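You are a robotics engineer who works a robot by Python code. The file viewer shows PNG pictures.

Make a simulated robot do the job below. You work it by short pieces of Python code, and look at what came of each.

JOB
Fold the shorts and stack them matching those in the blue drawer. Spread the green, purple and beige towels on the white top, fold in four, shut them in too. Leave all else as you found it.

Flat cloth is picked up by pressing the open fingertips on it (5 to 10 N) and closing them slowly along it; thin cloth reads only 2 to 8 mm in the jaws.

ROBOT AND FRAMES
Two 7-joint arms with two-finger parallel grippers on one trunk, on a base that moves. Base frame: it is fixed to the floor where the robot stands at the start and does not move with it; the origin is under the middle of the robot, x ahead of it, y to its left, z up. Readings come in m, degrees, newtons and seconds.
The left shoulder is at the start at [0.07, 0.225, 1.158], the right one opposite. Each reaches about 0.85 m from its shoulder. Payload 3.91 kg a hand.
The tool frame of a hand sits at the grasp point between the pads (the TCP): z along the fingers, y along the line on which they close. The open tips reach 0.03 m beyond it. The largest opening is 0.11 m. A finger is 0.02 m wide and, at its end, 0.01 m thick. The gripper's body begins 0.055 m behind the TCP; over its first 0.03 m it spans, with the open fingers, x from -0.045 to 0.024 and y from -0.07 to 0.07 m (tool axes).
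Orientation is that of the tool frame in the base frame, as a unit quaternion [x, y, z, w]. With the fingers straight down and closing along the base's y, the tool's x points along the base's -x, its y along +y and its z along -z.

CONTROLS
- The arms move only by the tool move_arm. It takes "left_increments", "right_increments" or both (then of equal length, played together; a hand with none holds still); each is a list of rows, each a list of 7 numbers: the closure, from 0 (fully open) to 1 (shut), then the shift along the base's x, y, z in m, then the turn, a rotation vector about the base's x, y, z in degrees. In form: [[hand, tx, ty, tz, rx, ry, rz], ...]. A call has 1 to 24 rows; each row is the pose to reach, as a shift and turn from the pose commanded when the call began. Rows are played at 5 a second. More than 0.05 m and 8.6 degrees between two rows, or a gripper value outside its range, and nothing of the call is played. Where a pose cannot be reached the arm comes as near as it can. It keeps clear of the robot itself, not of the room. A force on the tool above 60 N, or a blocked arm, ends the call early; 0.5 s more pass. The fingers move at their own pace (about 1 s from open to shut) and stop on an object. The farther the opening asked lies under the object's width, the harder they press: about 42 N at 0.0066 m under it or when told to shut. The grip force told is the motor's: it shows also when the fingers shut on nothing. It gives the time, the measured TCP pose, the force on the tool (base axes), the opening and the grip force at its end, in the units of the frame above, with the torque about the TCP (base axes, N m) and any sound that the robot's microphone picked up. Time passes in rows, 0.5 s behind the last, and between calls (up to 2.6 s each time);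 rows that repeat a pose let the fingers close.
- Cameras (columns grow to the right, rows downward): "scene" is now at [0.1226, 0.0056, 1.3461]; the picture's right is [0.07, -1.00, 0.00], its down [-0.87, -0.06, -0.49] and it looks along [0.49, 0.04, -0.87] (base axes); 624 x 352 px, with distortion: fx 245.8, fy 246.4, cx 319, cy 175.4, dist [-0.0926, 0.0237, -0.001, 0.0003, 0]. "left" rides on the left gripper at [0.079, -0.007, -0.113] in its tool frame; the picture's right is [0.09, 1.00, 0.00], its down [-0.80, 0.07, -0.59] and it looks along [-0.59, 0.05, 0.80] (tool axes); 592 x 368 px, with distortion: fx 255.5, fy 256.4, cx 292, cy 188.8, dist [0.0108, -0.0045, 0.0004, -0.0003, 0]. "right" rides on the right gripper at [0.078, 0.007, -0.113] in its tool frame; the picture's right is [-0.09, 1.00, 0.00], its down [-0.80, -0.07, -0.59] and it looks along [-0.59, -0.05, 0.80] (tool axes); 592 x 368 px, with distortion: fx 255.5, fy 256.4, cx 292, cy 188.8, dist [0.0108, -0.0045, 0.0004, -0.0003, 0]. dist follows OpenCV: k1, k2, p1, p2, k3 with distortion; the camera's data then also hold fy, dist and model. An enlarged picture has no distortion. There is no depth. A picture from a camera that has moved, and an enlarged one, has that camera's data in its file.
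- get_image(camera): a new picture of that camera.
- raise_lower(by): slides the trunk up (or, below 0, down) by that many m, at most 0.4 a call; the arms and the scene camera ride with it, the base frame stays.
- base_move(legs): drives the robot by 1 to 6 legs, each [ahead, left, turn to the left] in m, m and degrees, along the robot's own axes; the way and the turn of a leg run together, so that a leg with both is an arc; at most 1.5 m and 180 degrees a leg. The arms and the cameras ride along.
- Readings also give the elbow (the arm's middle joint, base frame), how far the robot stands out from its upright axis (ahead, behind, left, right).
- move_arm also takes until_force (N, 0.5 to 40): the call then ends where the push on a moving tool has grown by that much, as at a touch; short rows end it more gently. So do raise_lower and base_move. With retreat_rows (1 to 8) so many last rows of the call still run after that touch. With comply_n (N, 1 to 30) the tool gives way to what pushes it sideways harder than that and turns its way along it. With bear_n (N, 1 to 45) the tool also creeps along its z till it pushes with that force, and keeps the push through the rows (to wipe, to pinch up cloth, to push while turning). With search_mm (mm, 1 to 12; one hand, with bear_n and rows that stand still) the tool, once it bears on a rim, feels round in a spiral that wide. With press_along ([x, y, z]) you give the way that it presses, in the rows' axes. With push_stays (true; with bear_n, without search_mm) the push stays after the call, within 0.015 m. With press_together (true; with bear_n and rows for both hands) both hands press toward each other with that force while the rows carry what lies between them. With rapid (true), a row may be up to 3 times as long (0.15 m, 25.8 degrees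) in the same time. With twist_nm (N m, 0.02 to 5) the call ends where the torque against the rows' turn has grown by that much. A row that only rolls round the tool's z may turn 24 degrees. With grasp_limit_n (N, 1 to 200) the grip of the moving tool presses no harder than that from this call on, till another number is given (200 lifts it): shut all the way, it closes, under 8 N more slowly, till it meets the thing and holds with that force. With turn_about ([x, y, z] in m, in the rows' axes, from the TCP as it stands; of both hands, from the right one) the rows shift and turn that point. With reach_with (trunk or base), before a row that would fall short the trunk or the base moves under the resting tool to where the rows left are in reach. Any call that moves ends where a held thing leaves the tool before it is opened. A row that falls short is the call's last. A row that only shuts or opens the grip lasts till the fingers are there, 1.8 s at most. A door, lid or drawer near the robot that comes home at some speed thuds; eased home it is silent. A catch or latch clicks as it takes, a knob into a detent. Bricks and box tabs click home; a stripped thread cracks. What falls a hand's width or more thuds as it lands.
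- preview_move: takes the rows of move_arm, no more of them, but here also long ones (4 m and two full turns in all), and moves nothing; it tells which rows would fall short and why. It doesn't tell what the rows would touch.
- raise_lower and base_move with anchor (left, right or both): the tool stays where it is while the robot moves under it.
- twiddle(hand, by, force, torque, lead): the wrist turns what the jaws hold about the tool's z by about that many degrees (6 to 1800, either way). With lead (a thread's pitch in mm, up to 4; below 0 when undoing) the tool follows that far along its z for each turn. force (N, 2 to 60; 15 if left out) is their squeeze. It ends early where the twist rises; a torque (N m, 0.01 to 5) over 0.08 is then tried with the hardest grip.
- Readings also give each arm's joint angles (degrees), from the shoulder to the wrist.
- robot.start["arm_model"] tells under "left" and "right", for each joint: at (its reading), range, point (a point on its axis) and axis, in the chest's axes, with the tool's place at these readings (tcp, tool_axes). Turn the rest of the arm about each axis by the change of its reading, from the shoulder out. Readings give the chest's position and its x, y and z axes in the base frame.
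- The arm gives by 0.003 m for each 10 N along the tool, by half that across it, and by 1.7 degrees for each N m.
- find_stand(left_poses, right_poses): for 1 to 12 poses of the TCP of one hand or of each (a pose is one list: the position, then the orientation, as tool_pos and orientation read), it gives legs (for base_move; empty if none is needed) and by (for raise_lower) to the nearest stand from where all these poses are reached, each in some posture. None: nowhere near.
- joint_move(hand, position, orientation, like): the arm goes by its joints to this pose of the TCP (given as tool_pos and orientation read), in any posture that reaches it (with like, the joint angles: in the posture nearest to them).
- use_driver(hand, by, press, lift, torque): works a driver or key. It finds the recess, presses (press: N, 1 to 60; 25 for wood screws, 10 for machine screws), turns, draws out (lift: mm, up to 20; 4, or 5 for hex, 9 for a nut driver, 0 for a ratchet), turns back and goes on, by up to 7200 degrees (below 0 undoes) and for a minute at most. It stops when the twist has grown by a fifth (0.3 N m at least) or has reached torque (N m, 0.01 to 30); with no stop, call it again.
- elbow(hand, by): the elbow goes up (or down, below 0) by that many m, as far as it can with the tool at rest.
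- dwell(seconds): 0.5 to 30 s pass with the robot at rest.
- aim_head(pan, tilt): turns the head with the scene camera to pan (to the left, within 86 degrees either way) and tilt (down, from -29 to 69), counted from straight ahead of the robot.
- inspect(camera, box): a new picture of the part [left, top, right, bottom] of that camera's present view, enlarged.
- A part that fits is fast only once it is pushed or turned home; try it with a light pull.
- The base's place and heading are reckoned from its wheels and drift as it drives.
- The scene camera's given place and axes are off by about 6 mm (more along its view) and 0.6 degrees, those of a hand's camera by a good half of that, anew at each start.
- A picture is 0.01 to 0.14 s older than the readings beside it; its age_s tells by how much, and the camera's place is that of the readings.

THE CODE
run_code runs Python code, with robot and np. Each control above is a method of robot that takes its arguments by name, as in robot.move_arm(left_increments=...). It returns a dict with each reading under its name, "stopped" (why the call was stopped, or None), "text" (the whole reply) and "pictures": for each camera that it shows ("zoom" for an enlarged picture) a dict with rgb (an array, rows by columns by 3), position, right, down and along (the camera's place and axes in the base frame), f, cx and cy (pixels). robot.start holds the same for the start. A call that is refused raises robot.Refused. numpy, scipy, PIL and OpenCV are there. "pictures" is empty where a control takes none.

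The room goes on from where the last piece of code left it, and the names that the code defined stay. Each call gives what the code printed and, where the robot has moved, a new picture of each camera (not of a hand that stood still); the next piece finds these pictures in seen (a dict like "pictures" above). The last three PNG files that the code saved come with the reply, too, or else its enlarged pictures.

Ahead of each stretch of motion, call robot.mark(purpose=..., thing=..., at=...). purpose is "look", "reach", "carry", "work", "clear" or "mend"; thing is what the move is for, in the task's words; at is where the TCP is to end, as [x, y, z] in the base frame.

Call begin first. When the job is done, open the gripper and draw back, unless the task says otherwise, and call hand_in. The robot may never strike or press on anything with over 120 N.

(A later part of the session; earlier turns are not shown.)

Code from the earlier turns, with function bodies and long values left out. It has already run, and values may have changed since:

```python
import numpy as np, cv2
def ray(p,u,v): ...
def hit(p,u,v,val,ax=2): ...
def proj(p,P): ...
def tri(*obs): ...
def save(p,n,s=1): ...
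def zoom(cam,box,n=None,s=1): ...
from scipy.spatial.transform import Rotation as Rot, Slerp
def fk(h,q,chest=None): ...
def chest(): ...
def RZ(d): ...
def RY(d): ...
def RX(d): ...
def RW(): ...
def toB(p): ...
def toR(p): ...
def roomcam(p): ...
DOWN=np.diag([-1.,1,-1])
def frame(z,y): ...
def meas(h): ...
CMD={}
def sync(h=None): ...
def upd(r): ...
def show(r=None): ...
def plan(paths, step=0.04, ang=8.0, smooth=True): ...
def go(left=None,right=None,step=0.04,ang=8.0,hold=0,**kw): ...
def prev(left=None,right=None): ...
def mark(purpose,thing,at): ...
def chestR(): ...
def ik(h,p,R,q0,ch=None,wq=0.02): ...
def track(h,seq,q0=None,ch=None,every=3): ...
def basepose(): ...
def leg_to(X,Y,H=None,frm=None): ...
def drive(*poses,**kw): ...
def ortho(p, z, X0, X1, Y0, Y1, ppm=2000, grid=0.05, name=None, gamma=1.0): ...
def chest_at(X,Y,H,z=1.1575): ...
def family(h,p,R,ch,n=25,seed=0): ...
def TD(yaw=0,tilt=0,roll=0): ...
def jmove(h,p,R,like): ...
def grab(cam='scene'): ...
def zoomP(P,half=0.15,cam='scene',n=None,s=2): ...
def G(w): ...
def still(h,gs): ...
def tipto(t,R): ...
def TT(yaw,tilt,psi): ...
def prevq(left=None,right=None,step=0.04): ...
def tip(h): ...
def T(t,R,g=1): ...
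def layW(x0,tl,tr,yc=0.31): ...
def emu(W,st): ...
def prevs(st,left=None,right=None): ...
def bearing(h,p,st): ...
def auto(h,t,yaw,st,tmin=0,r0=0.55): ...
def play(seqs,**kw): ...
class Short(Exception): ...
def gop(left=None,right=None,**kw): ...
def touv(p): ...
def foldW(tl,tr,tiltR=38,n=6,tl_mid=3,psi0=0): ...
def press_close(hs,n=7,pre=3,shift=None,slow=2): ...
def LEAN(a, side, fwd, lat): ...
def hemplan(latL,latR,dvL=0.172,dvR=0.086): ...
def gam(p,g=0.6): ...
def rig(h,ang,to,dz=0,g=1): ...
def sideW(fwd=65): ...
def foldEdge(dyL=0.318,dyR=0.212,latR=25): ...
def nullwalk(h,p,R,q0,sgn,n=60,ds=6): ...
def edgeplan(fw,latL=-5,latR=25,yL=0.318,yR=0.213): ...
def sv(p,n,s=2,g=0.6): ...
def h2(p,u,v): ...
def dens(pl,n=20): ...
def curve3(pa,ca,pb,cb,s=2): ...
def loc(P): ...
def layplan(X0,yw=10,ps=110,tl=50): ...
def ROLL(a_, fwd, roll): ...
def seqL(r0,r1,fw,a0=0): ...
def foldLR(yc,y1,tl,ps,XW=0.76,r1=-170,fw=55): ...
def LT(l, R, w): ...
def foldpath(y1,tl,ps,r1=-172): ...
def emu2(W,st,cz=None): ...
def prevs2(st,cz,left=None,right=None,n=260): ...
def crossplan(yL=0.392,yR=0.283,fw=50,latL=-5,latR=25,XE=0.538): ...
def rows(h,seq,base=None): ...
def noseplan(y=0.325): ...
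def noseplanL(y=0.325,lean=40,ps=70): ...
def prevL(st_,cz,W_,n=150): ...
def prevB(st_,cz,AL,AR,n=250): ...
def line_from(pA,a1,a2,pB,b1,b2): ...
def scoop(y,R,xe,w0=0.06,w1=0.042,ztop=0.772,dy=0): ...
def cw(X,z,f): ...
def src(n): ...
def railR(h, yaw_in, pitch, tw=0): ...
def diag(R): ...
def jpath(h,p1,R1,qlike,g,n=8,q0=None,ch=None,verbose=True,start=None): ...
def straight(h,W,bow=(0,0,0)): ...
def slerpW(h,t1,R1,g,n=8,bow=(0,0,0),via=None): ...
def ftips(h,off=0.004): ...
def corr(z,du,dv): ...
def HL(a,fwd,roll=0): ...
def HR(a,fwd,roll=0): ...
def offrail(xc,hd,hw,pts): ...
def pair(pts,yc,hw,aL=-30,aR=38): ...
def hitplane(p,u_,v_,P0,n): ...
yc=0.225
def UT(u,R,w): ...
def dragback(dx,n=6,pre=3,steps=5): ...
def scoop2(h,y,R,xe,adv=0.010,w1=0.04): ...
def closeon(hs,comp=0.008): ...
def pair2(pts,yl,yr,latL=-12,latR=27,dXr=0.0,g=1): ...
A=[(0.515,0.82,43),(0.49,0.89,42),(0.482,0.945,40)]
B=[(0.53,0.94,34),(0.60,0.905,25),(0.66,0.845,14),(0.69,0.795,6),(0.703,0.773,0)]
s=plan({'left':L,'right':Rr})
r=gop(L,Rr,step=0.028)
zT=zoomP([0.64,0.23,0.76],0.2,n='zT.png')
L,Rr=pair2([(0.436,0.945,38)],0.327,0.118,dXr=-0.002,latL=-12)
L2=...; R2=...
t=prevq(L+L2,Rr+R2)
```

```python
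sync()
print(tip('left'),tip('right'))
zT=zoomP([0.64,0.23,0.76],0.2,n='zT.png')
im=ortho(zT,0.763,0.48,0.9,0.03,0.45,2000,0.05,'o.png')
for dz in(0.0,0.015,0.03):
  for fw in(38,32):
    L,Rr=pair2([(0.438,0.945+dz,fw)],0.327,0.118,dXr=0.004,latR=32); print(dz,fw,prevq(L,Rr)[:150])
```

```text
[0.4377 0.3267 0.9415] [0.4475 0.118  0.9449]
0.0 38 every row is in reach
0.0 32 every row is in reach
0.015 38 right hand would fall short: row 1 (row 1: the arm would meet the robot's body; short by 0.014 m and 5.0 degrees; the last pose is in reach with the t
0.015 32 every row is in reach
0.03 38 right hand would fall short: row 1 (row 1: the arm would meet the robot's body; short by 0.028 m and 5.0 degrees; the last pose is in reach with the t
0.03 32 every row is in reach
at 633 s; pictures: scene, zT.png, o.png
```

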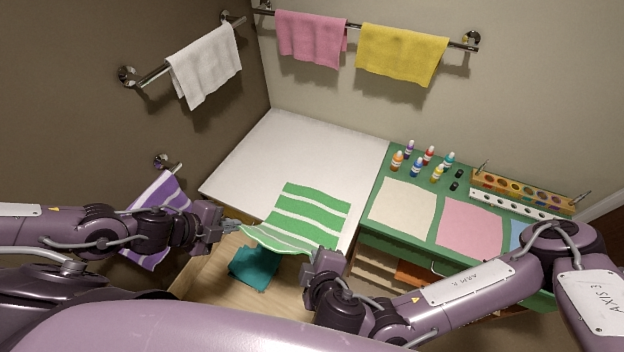

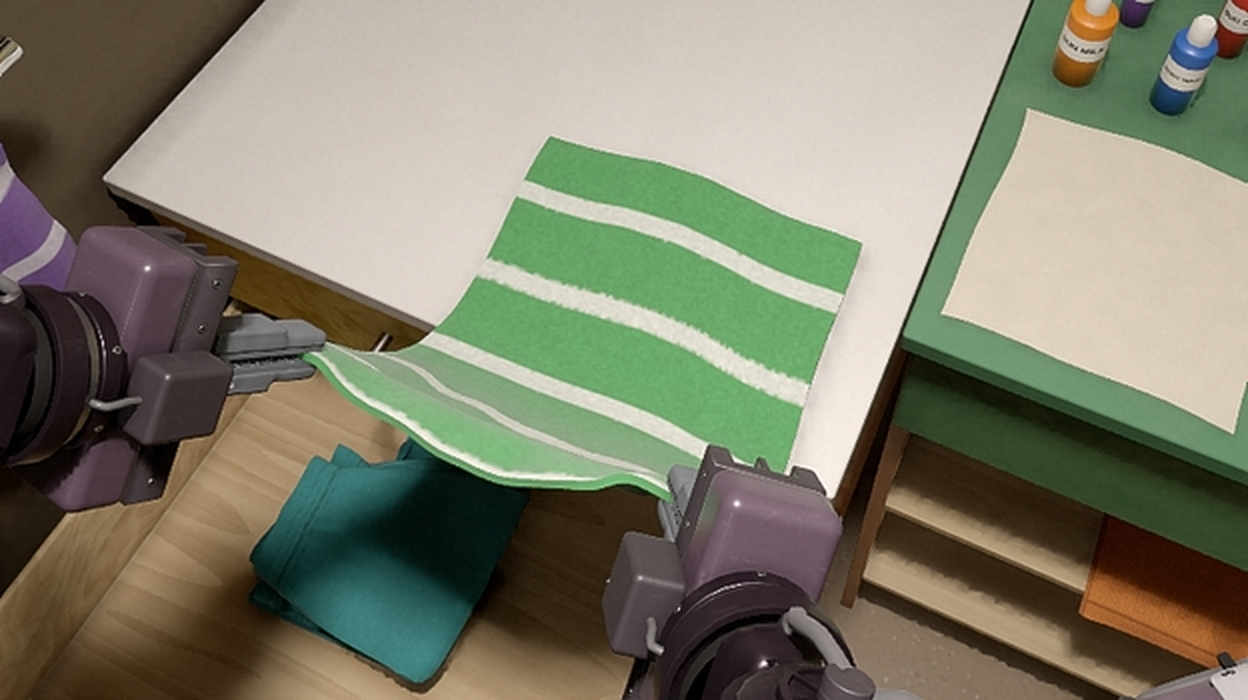

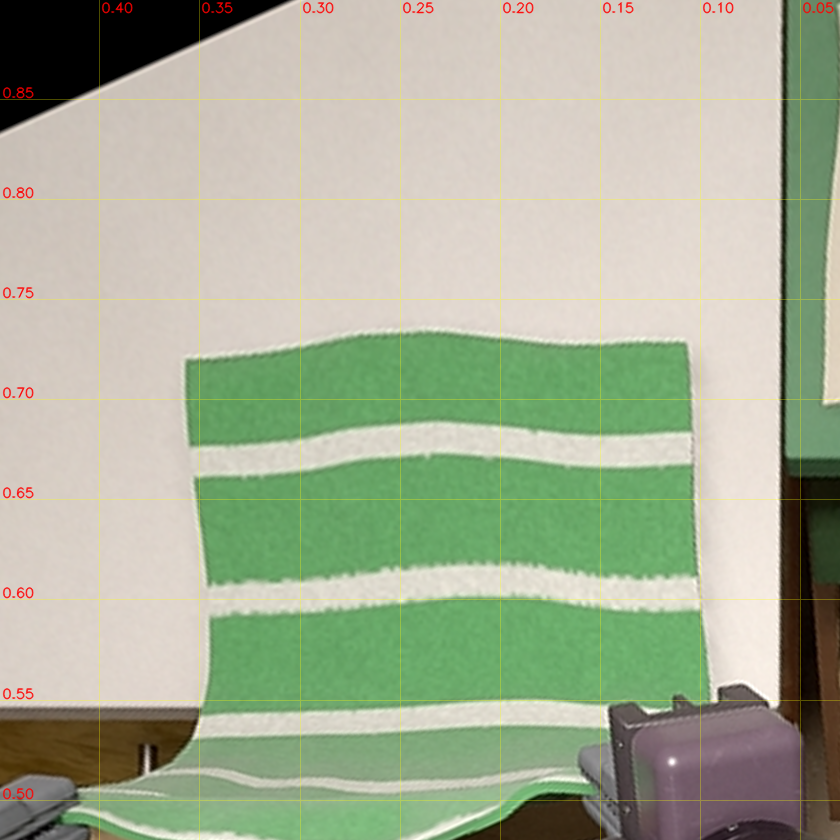

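```python
mark('work','green towel',[0.70,yc,0.80])
L2,R2=pair2([(0.495,0.955,35),(0.55,0.945,31),(0.61,0.908,24,0.003),(0.66,0.85,16,0.006),(0.678,0.815,12,0.007)],0.327,0.118,dXr=0.006)
r=gop(L2,R2,step=[0.03,0.03,0.03,0.03,0.025]); show(r)
zT=zoomP([0.64,0.23,0.76],0.2,n='zT.png')
im=ortho(zT,0.763,0.48,0.9,0.03,0.45,2000,0.05,'o.png')
```

```text
> left joints allow a turn about the tool's z of: [210.0, -360.0]
  > right joints allow a turn about the tool's z of: [10.0, -260.0]
left p [0.6721 0.3401 0.8438] z [ 0.21 -0.21 -0.96] y [ 0.98 -0.    0.21] F [0.5, -0.6, 0.4] w 0.0031 gf 13.5 q [47.8, 39.3, -53.8, 62.5, -67.0, -17.5, -6.8] el [0.33 0.42 1.15]
right p [0.6803 0.1108 0.8404] z [ 0.19  0.45 -0.87] y [-0.98  0.01 -0.21] F [-0.7, -0.3, 2.0] w 0.003 gf 12.2 q [17.5, -4.9, -16.2, 73.1, -42.2, -61.1, -22.8] el [ 0.36 -0.18  1.02]
t 636.4 base [ 0.1491 -0.0201] 10.2 chest z 1.2997 [0.63, 0.26, 0.48, 0.28]
at 636 s; pictures: scene, right, left, zT.png, o.png
```

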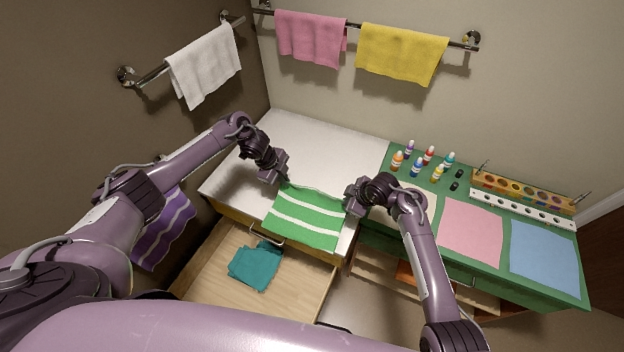

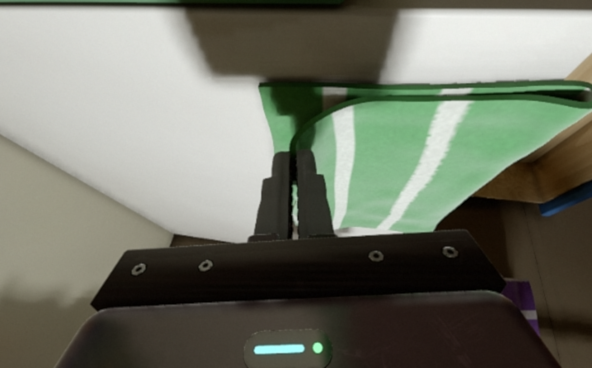

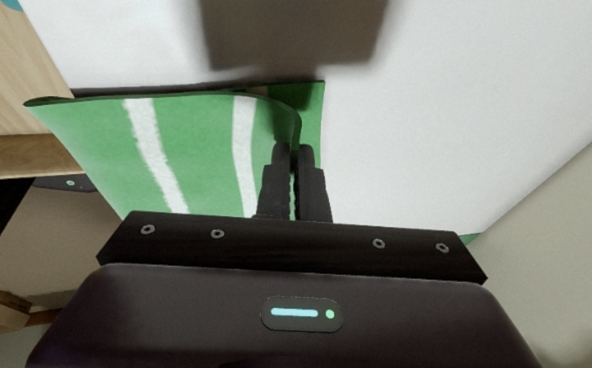

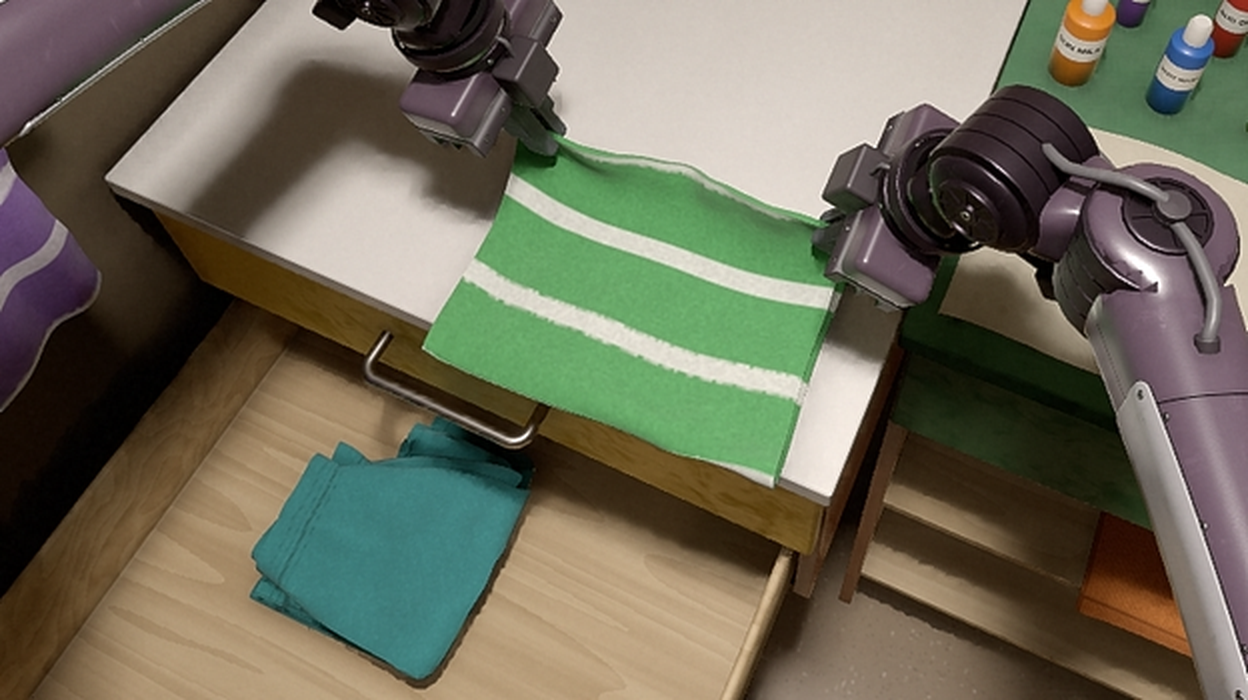

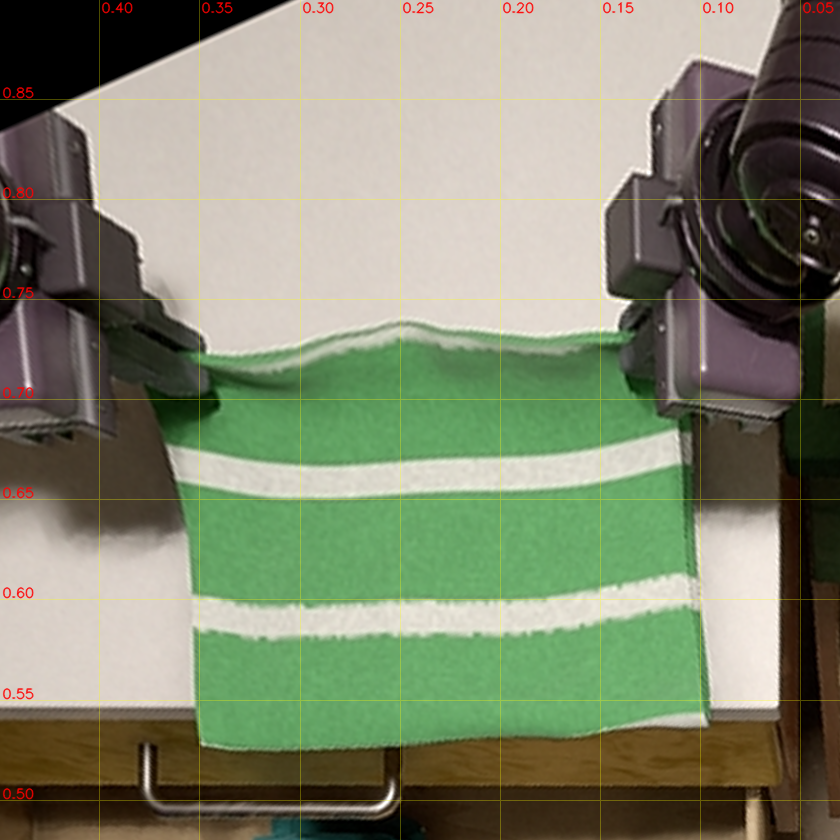

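```python
pR=grab('right');pL=grab('left')
print(hit(pL,324,81,0.763),hit(pR,260,85,0.763))
L=[T([0.690,0.332,0.790],LEAN(0,1,9,-12),1),T([0.698,0.332,0.775],LEAN(0,1,7,-12),1)]
Rr=[T([0.695,0.122,0.792],LEAN(0,-1,8,27),1),T([0.703,0.122,0.778],LEAN(0,-1,5,27),1)]
r=gop(L,Rr,step=0.015)
mark('clear','green towel',[0.70,yc,0.85])
r=play({h:still(h,[G(0.018)]) for h in('left','right')})
L=[T([0.712,0.332,0.779],LEAN(0,1,9,-12),G(0.022)),T([0.722,0.333,0.795],LEAN(0,1,12,-12),G(0.03)),T([0.72,0.337,0.83],LEAN(0,1,14,-12),G(0.04))]
Rr=[T([0.717,0.122,0.782],LEAN(0,-1,7,27),G(0.022)),T([0.727,0.121,0.797],LEAN(0,-1,9,27),G(0.03)),T([0.725,0.115,0.83],LEAN(0,-1,12,27),G(0.04))]
r=gop(L,Rr,step=0.015); show(r)
zT=zoomP([0.64,0.23,0.76],0.2,n='zT.png')
im=ortho(zT,0.766,0.48,0.9,0.03,0.45,2000,0.05,'o.png')
```

```text
[0.7108 0.3552 0.763 ] [0.7166 0.1175 0.763 ]
  > left joints allow a turn about the tool's z of: [210.0, -360.0]
  > right joints allow a turn about the tool's z of: [10.0, -260.0]
left p [0.712  0.3426 0.8591] z [ 0.24 -0.21 -0.95] y [0.97 0.   0.25] F [2.1, -0.3, -1.2] w 0.0401 gf 0.0 q [53.3, 34.5, -54.8, 53.6, -66.4, -17.1, -10.2] el [0.36 0.41 1.16]
right p [0.7205 0.1008 0.856 ] z [ 0.18  0.45 -0.87] y [-0.98  0.   -0.21] F [-0.3, 0.5, 3.5] w 0.0399 gf 0.0 q [24.3, -5.4, -11.9, 66.5, -45.8, -61.4, -23.1] el [ 0.39 -0.17  1.04]
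t 641.3 base [ 0.1491 -0.0201] 10.2 chest z 1.2997 [0.66, 0.26, 0.46, 0.28]
at 641 s; pictures: scene, right, left, zT.png, o.png
```

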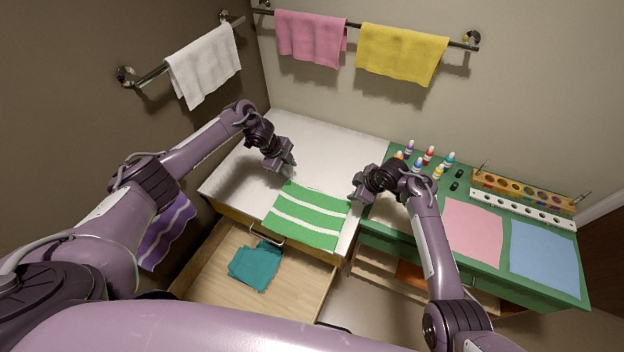

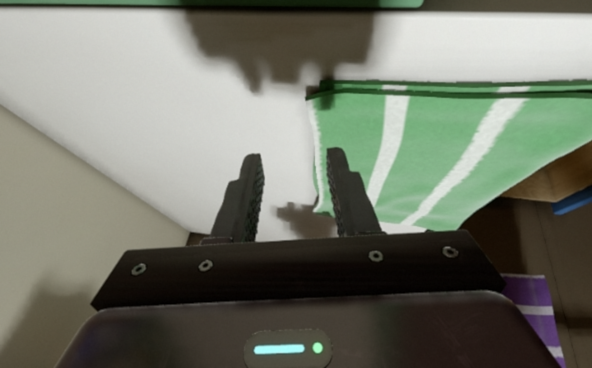

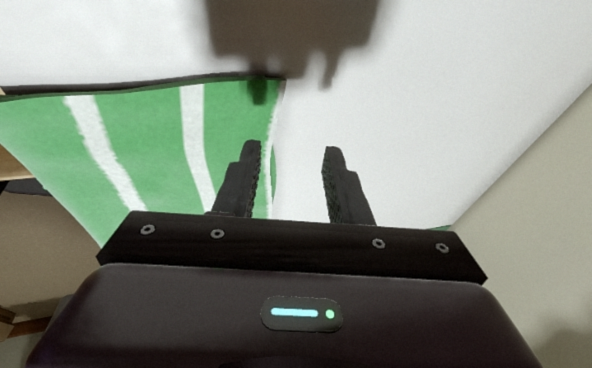

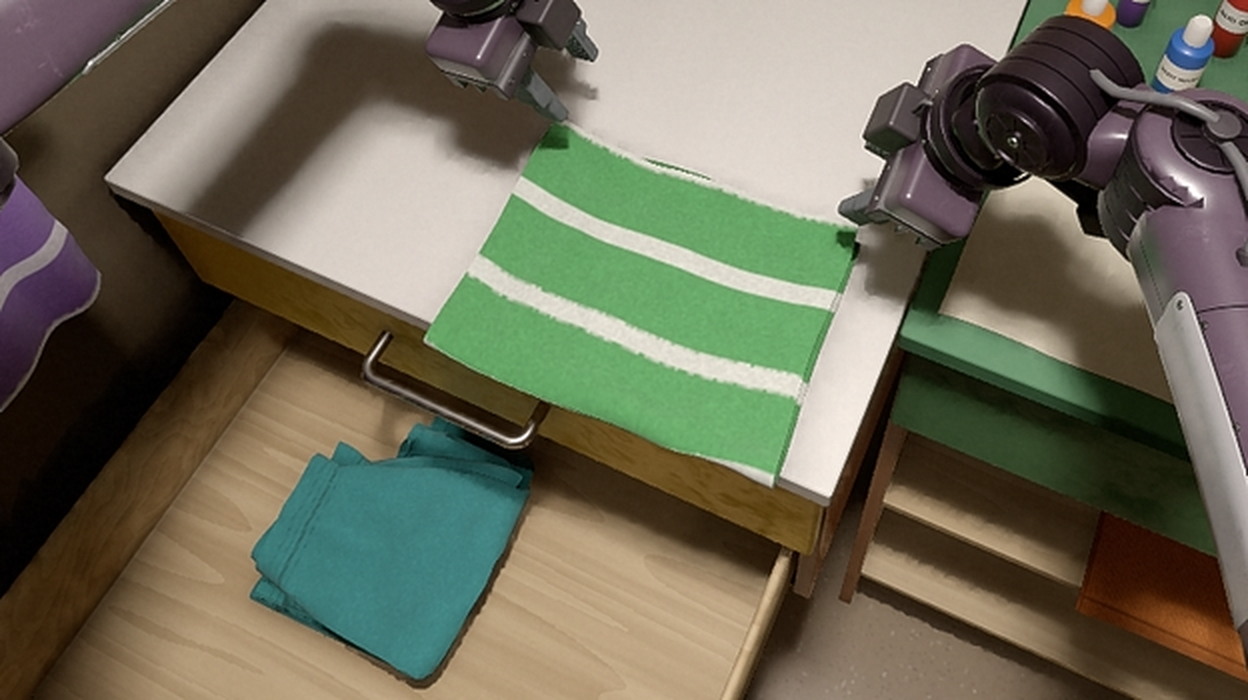

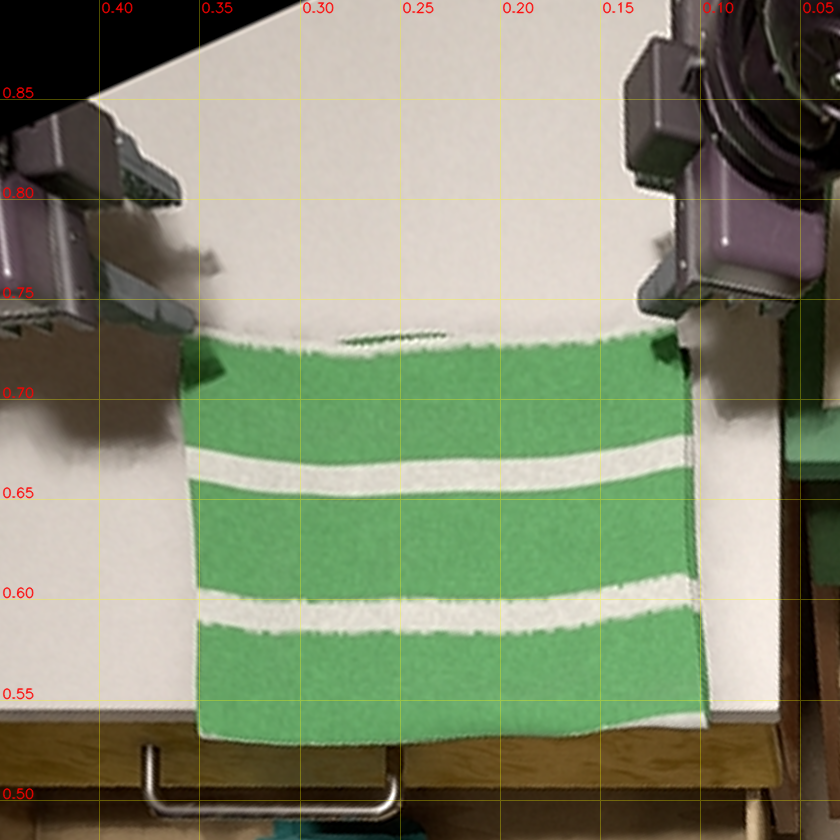

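```python
def FARR(fwd,lat,away=True):
    # closing along Y; fingers forward by fwd, to the left by lat
    return RX(lat)@RY(-fwd)@RZ(180 if away else 0)@DOWN
def page(y0,y1,near,a0,a1,r0,fwdN=55,fwdF=15,away=True,lat0=0,lat1=0,n=6,xn=0.545,xf=0.705):
    sg=1 if y1<y0 else -1   # +: left->right (clockwise from behind)
    N=[];F=[]; yc_=(y0+y1)/2; r_=abs(y1-y0)/2
    for i in range(n+1):
        a=i/n; th=np.pi*a; y=yc_+sg*r_*np.cos(th); z=0.775+0.9*r_*np.sin(th)
        N.append(T([xn,y,z],ROLL(a0+(a1-a0)*a,fwdN,r0+sg*165*a),1))
        F.append(T([xf,y,z],FARR(fwdF,lat0+(lat1-lat0)*a,away),1))
    return (N,F) if near=='left' else (F,N)
here=basepose()
def lead(W,h,dz=0.08): 
    p,R,g=W[0]; Rm=Slerp([0,1],Rot.from_matrix([CMD[h][1],R]))(0.5).as_matrix()
    return [(p+[0,0,dz+0.03],Rm,g),(p+[0,0,dz],R,g)]+W
for st,cz in[(here,1.3),(here,1.2),((0.2,-0.06,35),1.2),((0.2,-0.06,25),1.25)]:
  for nm,args in [('R near, L->R',(0.338,0.118,'right',35,20,180)),('R near, R->L',(0.118,0.338,'right',20,35,180)),('R near, R->mid',(0.118,0.24,'right',20,30,180))]:
    L,Rr=page(*args)
    print(np.round(st,2),cz,nm,prevs2(st,cz,lead(L,'left'),lead(Rr,'right'),330))
```

```text
[ 0.15 -0.02 10.15] 1.3 R near, L->R right : row 3, 4 (row 3: the arm would meet the robot's body; short by 0.07 m and 0.0 degrees; another posture of the arm reaches the last pose)
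[ 0.15 -0.02 10.15] 1.3 R near, R->L right : row 8, 9 (row 8: the arm would meet the robot's body; short by 0.024 m and 13.0 degrees; the last pose is in reach with the trunk moved by -0.15 m)
[ 0.15 -0.02 10.15] 1.3 R near, R->mid every row is in reach
[ 0.15 -0.02 10.15] 1.2 R near, L->R every row is in reach
[ 0.15 -0.02 10.15] 1.2 R near, R->L right : row 8 (row 8: the arm would meet the robot's body; short by 0.018 m and 10.0 degrees; the last pose is in reach with the trunk moved by -0.05 m)
[ 0.15 -0.02 10.15] 1.2 R near, R->mid every row is in reach
[ 0.2  -0.06 35.  ] 1.2 R near, L->R every row is in reach
[ 0.2  -0.06 35.  ] 1.2 R near, R->L right : row 4, 5, 6, 7, 8, 9 (row 4: the arm would meet the robot's body; short by 0.018 m and 11.0 degrees; another posture of the arm reaches the last pose)
[ 0.2  -0.06 35.  ] 1.2 R near, R->mid right : row 4, 5, 6, 7, 8, 9 (row 4: the arm would meet the robot's body; short by 0.007 m and 7.0 degrees; another posture of the arm reaches the last pose)
[ 0.2  -0.06 25.  ] 1.25 R near, L->R every row is in reach
[ 0.2  -0.06 25.  ] 1.25 R near, R->L right : row 5, 6, 7, 8, 9 (row 5: the arm would meet the robot's body; short by 0.053 m and 29.0 degrees; another posture of the arm reaches the last pose)
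[ 0.2  -0.06 25.  ] 1.25 R near, R->mid right : row 5, 6, 7, 8, 9 (row 5: the arm would meet the robot's body; short by 0.015 m and 14.0 degrees; another posture of the arm reaches the last pose)
at 641 s; pictures: scene
```

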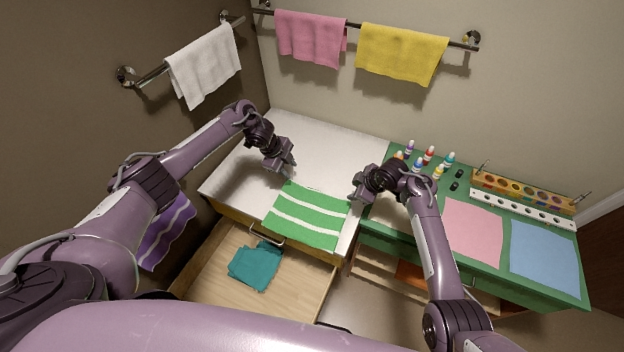

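```python
def nearseq(a0,a1,fwd=55,yl=0.336,yr=0.122,rollend=165,n=8):
    R0=ROLL(a0,fwd,180)
    W=[T([0.60,0.16,0.90],ROLL(45,35,180),G(.05)),T([0.50,0.27,0.83],ROLL(a0+5,fwd-5,180),G(.06))]+scoop(yl,R0,0.529)[1:]
    yc_=(yl+yr)/2; r_=(yl-yr)/2
    for i in range(1,n+1):
        a=i/n; th=np.pi*a
        W.append(T([0.545,yc_+r_*np.cos(th),0.778+0.85*r_*np.sin(th)],ROLL(a0+(a1-a0)*a,fwd,180+rollend*a),1))
    return W
for cz in(1.2,1.15):
  for a0,a1,fwd in[(35,10,55),(28,5,55),(20,0,55),(28,5,45),(20,0,45),(28,5,63)]:
    print(cz,a0,a1,fwd,prevs2(here,cz,None,nearseq(a0,a1,fwd),200))
```

```text
1.2 35 10 55 right : row 3, 4 (row 3: the arm would meet the robot's body; short by 0.029 m and 2.0 degrees; another posture of the arm reaches the last pose)
1.2 28 5 55 right : row 3, 4, 5, 6, 7 (row 3: the arm would meet the robot's body; short by 0.038 m and 2.0 degrees; another posture of the arm reaches the last pose)
1.2 20 0 55 right : row 3, 4, 5, 6, 7, 8 (row 3: the arm would meet the robot's body; short by 0.07 m and 4.0 degrees; another posture of the arm reaches the last pose)
1.2 28 5 45 right : row 3, 4, 5, 6, 7 (row 3: the arm would meet the robot's body; short by 0.049 m and 3.0 degrees; another posture of the arm reaches the last pose)
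1.2 20 0 45 right : row 3, 4, 5, 6, 7, 8 (row 3: the arm would meet the robot's body; short by 0.097 m and 6.0 degrees; another posture of the arm reaches the last pose)
1.2 28 5 63 right : row 3, 4, 5, 6, 7 (row 3: the arm would meet the robot's body; short by 0.049 m and 3.0 degrees; the last pose is in reach with the trunk moved by -0.05 m)
1.15 35 10 55 right : row 3 (row 3: the arm would meet the robot's body; short by 0.025 m and 2.0 degrees; another posture of the arm reaches the last pose)
1.15 28 5 55 right : row 3, 4, 5 (row 3: the arm would meet the robot's body; short by 0.064 m and 4.0 degrees; another posture of the arm reaches the last pose)
1.15 20 0 55 right : row 2, 3, 4, 5, 6, 7, 8, 9, 10, 11, 12, 13, 14 (row 2: the arm would meet the robot's body; short by 0.028 m and 4.0 degrees; another posture of the arm reaches the last pose)
1.15 28 5 45 right : row 3, 4, 5, 6, 7 (row 3: the arm would meet the robot's body; short by 0.095 m and 6.0 degrees; another posture of the arm reaches the last pose)
1.15 20 0 45 right : row 2, 3, 4, 5, 6, 7, 8, 9, 10, 11, 12, 13, 14 (row 2: the arm would meet the robot's body; short by 0.021 m and 3.0 degrees; another posture of the arm reaches the last pose)
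1.15 28 5 63 right : row 3, 4, 5, 6 (row 3: the arm would meet the robot's body; short by 0.07 m and 4.0 degrees; another posture of the arm reaches the last pose)
at 641 s; pictures: scene
```

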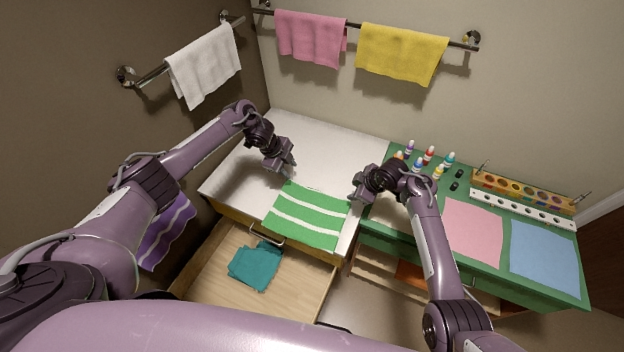

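```python
def farseq(h,fwd,lat0,lat1,away,y0=0.338,y1=0.118,xf=0.695,n=6):
    W=[(CMD[h][0],None,0)][:0]
    R0=FARR(fwd,lat0,away); Rm=Slerp([0,1],Rot.from_matrix([CMD[h][1],R0]))(0.5).as_matrix()
    W=[T([xf-0.03,y0,0.88],Rm,G(.04)),T([xf,y0,0.82],R0,G(.04)),T([xf,y0,0.763],R0,G(.04))]
    yc_=(y0+y1)/2; r_=(y0-y1)/2
    for i in range(1,n+1):
        a=i/n; th=np.pi*a
        W.append(T([xf,yc_+r_*np.cos(th),0.775+0.85*abs(r_)*np.sin(th)],FARR(fwd,lat0+(lat1-lat0)*a,away),1))
    return W
for st in[(0.2,-0.03,25),(0.2,-0.03,32),(0.2,-0.03,40),(0.17,-0.01,30)]:
  for cz in(1.22,1.16):
    out=[]
    for a0 in(30,20):
        out.append(prevs2(st,cz,None,nearseq(a0,5,55),70))
    print(st,cz,out,prevs2(st,cz,farseq('left',8,-7,25,True),None,90))
```

```text
(0.2, -0.03, 25) 1.22 ['every row is in reach', "right : row 3, 4 (row 3: the arm would meet the robot's body; short by"] left : row 6, 7, 8, 9 (row 6: the arm would meet the other arm; short by 0.027 m and 2.0 d
(0.2, -0.03, 25) 1.16 ['right : row 2, 3, 4, 5, 6, 7, 8, 9, 10, 11, 12, 13, 14 (row 2: the arm', 'right : row 2, 3, 4, 5, 6, 7, 8, 9, 10, 11, 12, 13, 14 (row 2: the arm'] left : row 7, 8, 9 (row 7: the arm would meet the other arm; short by 0.057 m and 5.0 degr
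(0.2, -0.03, 32) 1.22 ['right : row 14 (row 14: joint 6, 7 at its end; short by 0.011 m and 7.', 'right : row 14 (row 14: joint 6, 7 at its end; short by 0.011 m and 7.'] left : row 5, 6, 7, 8, 9 (row 5: the arm would meet the other arm; short by 0.042 m and 4.
(0.2, -0.03, 32) 1.16 ["right : row 2, 3, 11, 12, 13, 14 (row 2: the arm would meet the robot'", 'right : row 2, 3, 4, 5, 6, 7, 8, 9, 10, 11, 12, 13, 14 (row 2: the arm'] left : row 5, 6, 7, 8, 9 (row 5: the arm would meet the other arm; short by 0.009 m and 1.
(0.2, -0.03, 40) 1.22 ['right : row 12, 13, 14 (row 12: joint 6 at its end; short by 0.01 m an', 'right : row 11, 12, 13, 14 (row 11: joint 6 at its end; short by 0.027'] left : row 2, 3, 4, 5, 6, 7, 8, 9 (row 2: the arm would meet the other arm; short by 0.059
(0.2, -0.03, 40) 1.16 ['right : row 2, 3, 4, 5, 6, 7, 8, 9, 10, 11, 12, 13, 14 (row 2: the arm', 'right : row 2, 3, 4, 5, 6, 7, 8, 9, 10, 11, 12, 13, 14 (row 2: the arm'] left : row 2, 3, 4, 5, 6, 7, 8, 9 (row 2: the arm would meet the other arm; short by 0.004
(0.17, -0.01, 30) 1.22 ['every row is in reach', 'every row is in reach'] left : row 5, 6, 7, 8, 9 (row 5: the arm would meet the other arm; short by 0.046 m and 5.
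(0.17, -0.01, 30) 1.16 ['right : row 14 (row 14: joint 6, 7 at its end; short by 0.01 m and 7.0', 'right : row 2, 3, 4, 5, 6, 7, 8, 9, 10, 11, 12, 13, 14 (row 2: the arm'] left : row 5, 6, 7, 8, 9 (row 5: the arm would meet the other arm; short by 0.005 m and 0.
at 641 s; pictures: scene
```

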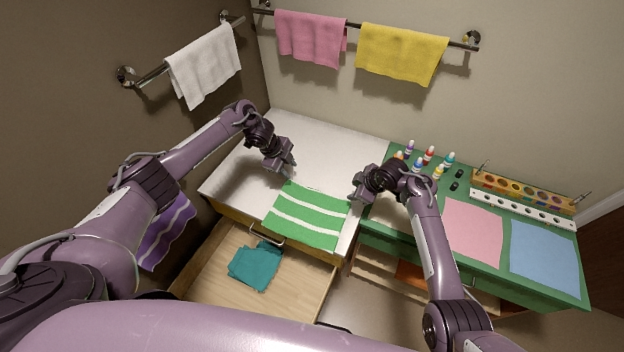

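```python
def both2(a0,a1,fwdF,lat1,away=True,fwd=55,n=8,yl=0.336,yr=0.122):
    Rr=nearseq(a0,a1,fwd,yl,yr,n=n)      # 2+4+n rows
    F=farseq('left',fwdF,-7,lat1,away,n=n) # 3+n
    L=F[:2]+[F[1],F[1],F[2],F[2]]+F[3:]
    return L,Rr
for st in[(0.17,-0.01,30),(0.15,-0.02,28),(0.16,-0.01,25),(0.18,-0.01,27)]:
  for cz in(1.24,1.2):
    for away in(True,False):
      L,Rr=both2(20,3,10,22,away)
      print(st,cz,away,prevs2(st,cz,L,Rr,260))
```

```text
(0.17, -0.01, 30) 1.24 True left : row 12, 13, 14 (row 12: the arm would meet the robot's body; short by 0.011 m and 1.0 degrees; no clear posture reaches the last pose from here; it does with the base 0.0 m ahead and -0.1 to the left and the trunk moved by -0.3)
(0.17, -0.01, 30) 1.24 False left : row 12, 13, 14 (row 12: the arm would meet the robot's body; short by 0.01 m and 1.0 degrees; no clear posture reaches the last pose from here; it does with the base 0.0 m ahead and -0.1 to the left and the trunk moved by -0.3)
(0.17, -0.01, 30) 1.2 True left : row 12, 13, 14 (row 12: the arm would meet the robot's body; short by 0.012 m and 1.0 degrees; no clear posture reaches the last pose from here; it does with the base -0.071 m ahead and -0.071 to the left and the trunk moved by -0.15)
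(0.17, -0.01, 30) 1.2 False left : row 12, 13, 14 (row 12: the arm would meet the robot's body; short by 0.007 m and 1.0 degrees; no clear posture reaches the last pose from here; it does with the base 0.071 m ahead and -0.071 to the left and the trunk moved by 0.15)
(0.15, -0.02, 28) 1.24 True left : row 12, 13, 14 (row 12: the arm would meet the robot's body; short by 0.007 m and 1.0 degrees; no clear posture reaches the last pose from here; it does with the base -0.071 m ahead and -0.071 to the left and the trunk moved by -0.3)
(0.15, -0.02, 28) 1.24 False left : row 12, 13, 14 (row 12: the arm would meet the robot's body; short by 0.006 m and 1.0 degrees; no clear posture reaches the last pose from here; it does with the base 0.0 m ahead and -0.1 to the left and the trunk moved by -0.3)
(0.15, -0.02, 28) 1.2 True left : row 12, 13, 14 (row 12: the arm would meet the robot's body; short by 0.007 m and 1.0 degrees; no clear posture reaches the last pose from here; it does with the base -0.071 m ahead and -0.071 to the left and the trunk moved by -0.15)
(0.15, -0.02, 28) 1.2 False left : row 12, 13, 14 (row 12: the arm would meet the robot's body; short by 0.004 m and 0.0 degrees; no clear posture reaches the last pose from here; it does with the base 0.071 m ahead and -0.071 to the left and the trunk moved by 0.15)
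(0.16, -0.01, 25) 1.24 True left : row 13, 14 (row 13: the arm would meet the robot's body; short by 0.024 m and 2.0 degrees; no clear posture reaches the last pose from here; it does with the base 0.0 m ahead and -0.1 to the left and the trunk moved by -0.3)
(0.16, -0.01, 25) 1.24 False left : row 13, 14 (row 13: the arm would meet the robot's body; short by 0.02 m and 2.0 degrees; no clear posture reaches the last pose from here; it does with the base 0.071 m ahead and -0.071 to the left and the trunk moved by 0.15)
(0.16, -0.01, 25) 1.2 True left : row 13, 14 (row 13: the arm would meet the robot's body; short by 0.02 m and 2.0 degrees; no clear posture reaches the last pose from here; it does with the base -0.071 m ahead and -0.071 to the left and the trunk moved by -0.15)
(0.16, -0.01, 25) 1.2 False left : row 13, 14 (row 13: the arm would meet the robot's body; short by 0.02 m and 2.0 degrees; no clear posture reaches the last pose from here; it does with the base -0.071 m ahead and -0.071 to the left and the trunk moved by -0.15)
(0.18, -0.01, 27) 1.24 True left : row 13, 14 (row 13: the arm would meet the robot's body; short by 0.02 m and 2.0 degrees; no clear posture reaches the last pose from here; it does with the base 0.0 m ahead and -0.1 to the left and the trunk moved by -0.3)
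(0.18, -0.01, 27) 1.24 False left : row 13, 14 (row 13: the arm would meet the robot's body; short by 0.02 m and 2.0 degrees; no clear posture reaches the last pose from here; it does with the base 0.071 m ahead and -0.071 to the left and the trunk moved by 0.15)
(0.18, -0.01, 27) 1.2 True left : row 13, 14 (row 13: the arm would meet the robot's body; short by 0.02 m and 2.0 degrees; no clear posture reaches the last pose from here; it does with the base 0.071 m ahead and -0.071 to the left and the trunk moved by -0.15)
(0.18, -0.01, 27) 1.2 False left : row 13, 14 (row 13: the arm would meet the robot's body; short by 0.014 m and 1.0 degrees; no clear posture reaches the last pose from here; it does with the base 0.071 m ahead and -0.071 to the left and the trunk moved by -0.15)
at 641 s; pictures: scene
```

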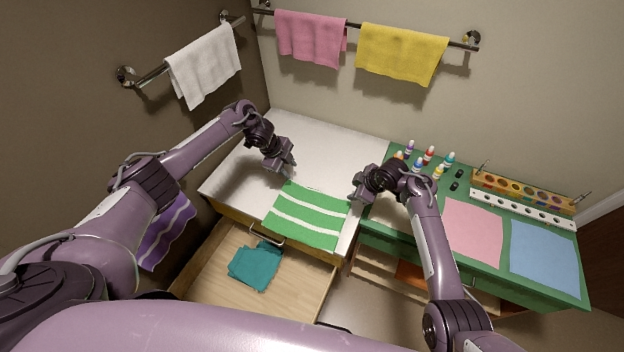

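```python
def opt2(direction,a0,a1,fwdF,lat0,lat1,away,r0,fwd=55,n=8,yl=0.336,yr=0.122):
    y0,y1=(yl,yr) if direction>0 else (yr,yl)
    R0=ROLL(a0,fwd,r0)
    L=[T([0.58,0.33,0.88],ROLL(0,35,r0/2),G(.05)),T([0.50,y0,0.82],ROLL(a0,fwd-5,r0),G(.06))]+scoop(y0,R0,0.531)[1:]
    yc_=(y0+y1)/2; r_=(y0-y1)/2
    for i in range(1,n+1):
        a=i/n; th=np.pi*a
        L.append(T([0.545,yc_+r_*np.cos(th),0.778+0.85*abs(r_)*np.sin(th)],ROLL(a0+(a1-a0)*a,fwd,r0+direction*168*a),1))
    F=farseq('right',fwdF,lat0,lat1,away,y0=y0,y1=y1,n=n)
    return L,F[:2]+[F[1],F[1],F[2],F[2]]+F[3:]
for st in[(0.27,-0.06,40),(0.27,-0.09,38),(0.26,-0.05,32)]:
  for cz in(1.25,1.18):
    for away in(True,False):
      L,Rr=opt2(1,0,0,8,-7,30,away,0)
      print(st,cz,away,'L->R',prevs2(st,cz,L,Rr,200))
      L,Rr=opt2(-1,0,0,8,7,0,away,0)
      print(st,cz,away,'R->L',prevs2(st,cz,L,Rr,200))
```

```text
(0.27, -0.06, 40) 1.25 True L->R left : row 13, 14 (row 13: joint 3, 7 at its end; short by 0.013 m and 7.0 degrees; another posture of the arm reaches the last pose)
right : row 2, 3, 4, 5, 6, 7 (row 2: the arm would meet the robot'
(0.27, -0.06, 40) 1.25 True R->L every row is in reach
(0.27, -0.06, 40) 1.25 False L->R left : row 13, 14 (row 13: joint 3, 7 at its end; short by 0.013 m and 7.0 degrees; another posture of the arm reaches the last pose)
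right : row 8, 9, 10, 11, 12, 13, 14 (row 8: the arm would meet th
(0.27, -0.06, 40) 1.25 False R->L every row is in reach
(0.27, -0.06, 40) 1.18 True L->R left : row 13, 14 (row 13: joint 3, 7 at its end; short by 0.013 m and 7.0 degrees; another posture of the arm reaches the last pose)
right : row 2, 3, 4, 5, 6, 7 (row 2: the arm would meet the robot'
(0.27, -0.06, 40) 1.18 True R->L left : row 2 (row 2: the arm would meet the robot's body; short by 0.029 m and 2.0 degrees; another posture of the arm reaches the last pose)
(0.27, -0.06, 40) 1.18 False L->R left : row 13, 14 (row 13: joint 3, 7 at its end; short by 0.013 m and 7.0 degrees; another posture of the arm reaches the last pose)
right : row 2, 3, 4, 5, 6, 7, 14 (row 2: the arm would meet the ro
(0.27, -0.06, 40) 1.18 False R->L left : row 2 (row 2: the arm would meet the robot's body; short by 0.029 m and 2.0 degrees; another posture of the arm reaches the last pose)
right : row 2, 3, 4, 5, 6, 7, 8, 9, 10, 11, 12, 13, 14 (ro
(0.27, -0.09, 38) 1.25 True L->R left : row 13, 14 (row 13: joint 3, 7 at its end; short by 0.013 m and 7.0 degrees; another posture of the arm reaches the last pose)
right : row 2, 3, 4, 5, 6, 7, 9, 10, 11, 12, 13, 14 (row 2: the ar
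(0.27, -0.09, 38) 1.25 True R->L right : row 14 (row 14: the arm would meet the robot's body; short by 0.019 m and 0.0 degrees; no clear posture reaches the last pose from here; it does with the base 0.1 m ahead and 0.0 to the left; 
(0.27, -0.09, 38) 1.25 False L->R left : row 13, 14 (row 13: joint 3, 7 at its end; short by 0.013 m and 7.0 degrees; another posture of the arm reaches the last pose)
right : row 2, 3, 4, 5, 6, 7, 9, 10, 11, 12, 13 (row 2: the arm wo
(0.27, -0.09, 38) 1.25 False R->L right : row 12, 13, 14 (row 12: the arm would meet the robot's body; short by 0.031 m and 1.0 degrees; no clear posture reaches the last pose from here; it does with the base 0.1 m ahead and 0.0 to th
(0.27, -0.09, 38) 1.18 True L->R left : row 13, 14 (row 13: joint 3, 7 at its end; short by 0.012 m and 7.0 degrees; another posture of the arm reaches the last pose)
right : row 2, 3, 4, 5, 6, 7, 8 (row 2: joint 2 at its end; short 
(0.27, -0.09, 38) 1.18 True R->L right : row 14 (row 14: the arm would meet the robot's body; short by 0.034 m and 1.0 degrees; no clear posture reaches the last pose from here; it does with the base 0.1 m ahead and 0.0 to the left; 
(0.27, -0.09, 38) 1.18 False L->R left : row 13, 14 (row 13: joint 3, 7 at its end; short by 0.012 m and 7.0 degrees; another posture of the arm reaches the last pose)
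right : row 2, 3, 4, 5, 6, 7, 8, 9, 10, 11, 12, 13, 14 (row 2: the
(0.27, -0.09, 38) 1.18 False R->L right : row 2, 3, 4, 5, 6, 7, 8, 9, 10, 11, 12, 13, 14 (row 2: joint 5, 7 at its end; short by 0.054 m and 39.0 degrees; no clear posture reaches the last pose from here; it does with the base 0.071 m
(0.26, -0.05, 32) 1.25 True L->R left : row 13, 14 (row 13: joint 3, 7 at its end; short by 0.03 m and 18.0 degrees; another posture of the arm reaches the last pose)
right : row 2, 3, 4, 5, 6, 7, 8 (row 2: the arm would meet the rob
(0.26, -0.05, 32) 1.25 True R->L right : row 13, 14 (row 13: the arm would meet the robot's body; short by 0.01 m and 0.0 degrees; no clear posture reaches the last pose from here; it does with the base 0.1 m ahead and 0.0 to the lef
(0.26, -0.05, 32) 1.25 False L->R left : row 13, 14 (row 13: joint 3, 7 at its end; short by 0.03 m and 18.0 degrees; another posture of the arm reaches the last pose)
right : row 2, 3, 4, 5, 6, 7, 8, 9, 10, 11, 12 (row 2: the arm wou
(0.26, -0.05, 32) 1.25 False R->L right : row 12, 13, 14 (row 12: the arm would meet the robot's body; short by 0.04 m and 1.0 degrees; no clear posture reaches the last pose from here; it does with the base 0.1 m ahead and 0.0 to the
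(0.26, -0.05, 32) 1.18 True L->R left : row 13, 14 (row 13: joint 3, 7 at its end; short by 0.038 m and 22.0 degrees; another posture of the arm reaches the last pose)
right : row 2, 3, 4, 5, 6, 7 (row 2: the arm would meet the robot
(0.26, -0.05, 32) 1.18 True R->L left : row 2 (row 2: the arm would meet the robot's body; short by 0.039 m and 2.0 degrees; another posture of the arm reaches the last pose)
right : row 14 (row 14: the arm would meet the robot's bod
(0.26, -0.05, 32) 1.18 False L->R left : row 13, 14 (row 13: joint 3, 7 at its end; short by 0.038 m and 22.0 degrees; another posture of the arm reaches the last pose)
right : row 2, 3, 4, 5, 6, 7, 8, 9, 10, 11, 12, 13, 14 (row 2: th
(0.26, -0.05, 32) 1.18 False R->L left : row 2 (row 2: the arm would meet the robot's body; short by 0.039 m and 2.0 degrees; another posture of the arm reaches the last pose)
right : row 2, 3, 4, 5, 6, 7, 8, 9, 10, 11, 12, 13, 14 (ro
at 641 s; pictures: scene
```

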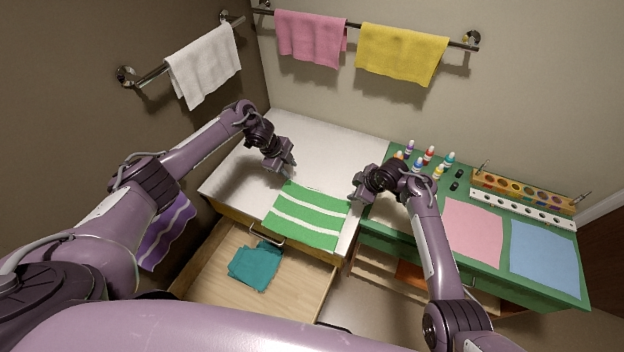

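```python
def opt1(direction,a0,a1,fwdF,lat0,lat1,away,r0,fwd=55,n=8,yl=0.336,yr=0.122):
    y0,y1=(yl,yr) if direction>0 else (yr,yl)
    R0=ROLL(a0,fwd,r0)
    N=[T([0.60,0.12,0.88],ROLL(30,35,(180+r0)/2),G(.05)),T([0.51,y0-0.02,0.82],ROLL(a0+5,fwd-5,r0),G(.06))]+scoop(y0,R0,0.530)[1:]
    yc_=(y0+y1)/2; r_=(y0-y1)/2
    for i in range(1,n+1):
        a=i/n; th=np.pi*a
        N.append(T([0.545,yc_+r_*np.cos(th),0.778+0.85*abs(r_)*np.sin(th)],ROLL(a0+(a1-a0)*a,fwd,r0+direction*165*a),1))
    F=farseq('left',fwdF,lat0,lat1,away,y0=y0,y1=y1,n=n)
    return F[:2]+[F[1],F[1],F[2],F[2]]+F[3:],N
import re
def brief(t):
    if 'every row' in t: return 'OK'
    return ' '.join('%s%s:%s'%(m[0][0],m[1].replace(' ',''),m[2][-9:]) for m in re.findall(r'(left|right) : row ([\d, ]+)\(row \d+: ([^;]+);',t))
for st in[here,(0.15,-0.02,16),(0.15,-0.02,22),(0.19,-0.02,20)]:
  for cz in(1.3,1.22):
    o=[]
    o.append(brief(prevs2(st,cz,*opt1(1,33,10,10,-7,0,True,180),2000)))
    o.append(brief(prevs2(st,cz,*opt1(-1,5,30,10,7,-30,True,180),2000)))
    o.append(brief(prevs2(st,cz,*opt1(-1,5,30,10,7,-30,True,345),2000)))
    print(np.round(st,2),cz,o)
```

```text
[ 0.15 -0.02 10.15] 1.3 ["r3,4,5,6,7,8:ot's body", "r12,13,14:ot's body", "r12,13,14:ot's body"]
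[ 0.15 -0.02 10.15] 1.22 ["r3,4,5,6:ot's body", "r8,9,10,11,12,13,14:ot's body", "r14:ot's body"]
[ 0.15 -0.02 16.  ] 1.3 ["r3,4,5,6,7:ot's body", "r13,14:ot's body", "r13,14:ot's body"]
[ 0.15 -0.02 16.  ] 1.22 ['OK', "r8,9,10,11,12,13,14:ot's body", 'OK']
[ 0.15 -0.02 22.  ] 1.3 ["r3,4:ot's body", "r14:ot's body", "r11:ot's body"]
[ 0.15 -0.02 22.  ] 1.22 ['OK', "r8,9,10,11,12,13,14:ot's body", 'OK']
[ 0.19 -0.02 20.  ] 1.3 ["r3,4,5,6:ot's body", "r8,9,10,11,12,13,14:ot's body", "r10,11,12,13,14:ot's body"]
[ 0.19 -0.02 20.  ] 1.22 ['OK', "r7,8,9,10,11,12,13,14:ot's body", 'OK']
at 641 s; pictures: scene
```

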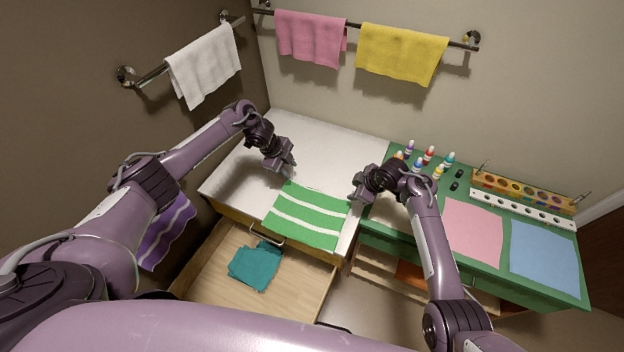

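```python
for cz in(1.22,1.19,1.16,1.13):
    o=[]
    for a1,fwd in((30,55),(38,55),(45,55),(38,62),(38,48)):
        o.append(brief(prevs2(here,cz,*opt1(-1,0,a1,8,7,-30,True,360,fwd=fwd,yr=0.115,yl=0.335),2000)))
    print(cz,o)
```

```text
1.22 ["r14:ot's body", 'OK', 'OK', "r14:ot's body", 'OK']
1.19 ['OK', 'OK', 'OK', 'OK', 'OK']
1.16 ['OK', 'OK', 'OK', 'r2,3,6:t its end', 'OK']
1.13 ['OK', 'OK', 'OK', 'r2,3,5,6:t its end', 'OK']
at 641 s; pictures: scene
```

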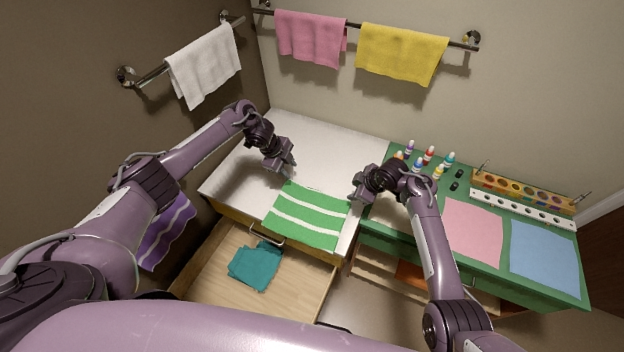

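```python
dz=0.122
RN=ROLL(3,50,360); RF=FARR(8,7,True)
up=np.array([0,0,dz])
Rm=Slerp([0,1],Rot.from_matrix([CMD['left'][1],RF]))
L=[T([0.715,0.30,0.89],Rm(0.35).as_matrix(),G(.042)),T([0.705,0.20,0.93],Rm(0.75).as_matrix(),G(.042)),T(np.array([0.70,0.125,0.81])+up,RF,G(.042))]
Rr=[T([0.65,0.09,0.89],ROLL(40,36,225),G(.05)),T([0.57,0.10,0.91],ROLL(20,45,295),G(.06)),UT(np.array([0.555,0.118,0.80])+up,RN,0.07)]
print(prevq(L,Rr))
s=plan({'left':L,'right':Rr}); print(len(s['left']))
for h in s: print(h); track(h,s[h],every=4)
```

```text
right hand would fall short: row 23, 24 (row 23: the arm would meet the robot's body; short by 0.005 m and 7.0 degrees; another posture of the arm reaches the last pose; with reach_with the robot looks for a place from which the rows are in reach)
25
left
0 [0.71 0.33 0.87] [ 56.  33. -57.  53. -69. -18. -15.] err 0.1 0.0 el [0.37 0.4  1.16]
4 [0.71 0.3  0.92] [ 64.  31. -63.  59. -79. -21. -27.] err 0.0 0.0 el [0.4  0.4  1.19]
8 [0.71 0.26 0.94] [ 67.  27. -66.  63. -83. -23. -31.] err 0.0 0.0 el [0.41 0.38 1.2 ]
12 [0.7  0.22 0.95] [ 72.  24. -75.  66. -84. -21. -34.] err 0.1 0.0 el [0.43 0.37 1.22]
16 [0.7  0.18 0.96] [ 77.  20. -83.  67. -84. -19. -37.] err 0.0 0.0 el [0.44 0.35 1.24]
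20 [0.7  0.15 0.96] [ 79.  15. -87.  67. -84. -18. -41.] err 0.0 0.0 el [0.46 0.32 1.24]
24 [0.7  0.12 0.96] [ 81.  10. -90.  66. -84. -18. -45.] err 0.0 0.0 el [0.47 0.3  1.25]
right
0 [0.7  0.1  0.87] [ 18.  -3. -15.  77. -43. -63. -21.] err 0.2 0.1 el [ 0.37 -0.18  1.02]
4 [0.63 0.08 0.92] [  6.  12. -35. 106. -17. -66. -11.] err 0.1 0.1 el [ 0.32 -0.27  1.01]
8 [0.6  0.08 0.92] [  4.  16. -49. 111.  15. -64.   3.] err 0.2 0.2 el [ 0.31 -0.29  1.01]
12 [0.57 0.09 0.93] [  7.  13. -65. 111.  54. -61.   9.] err 0.2 0.2 el [ 0.31 -0.27  1.01]
16 [0.54 0.1  0.93] [  2.   4. -68. 107.  74. -52.  21.] err 0.1 0.0 el [ 0.28 -0.23  1.  ]
20 [0.53 0.11 0.92] [ -4.  -3. -67. 102.  78. -40.  46.] err 0.1 0.0 el [ 0.24 -0.19  1.  ]
24 [0.51 0.12 0.91] [ -8. -11. -66.  95.  82. -31.  73.] err 0.1 0.0 el [ 0.22 -0.16  1.01]
at 641 s; pictures: scene
```

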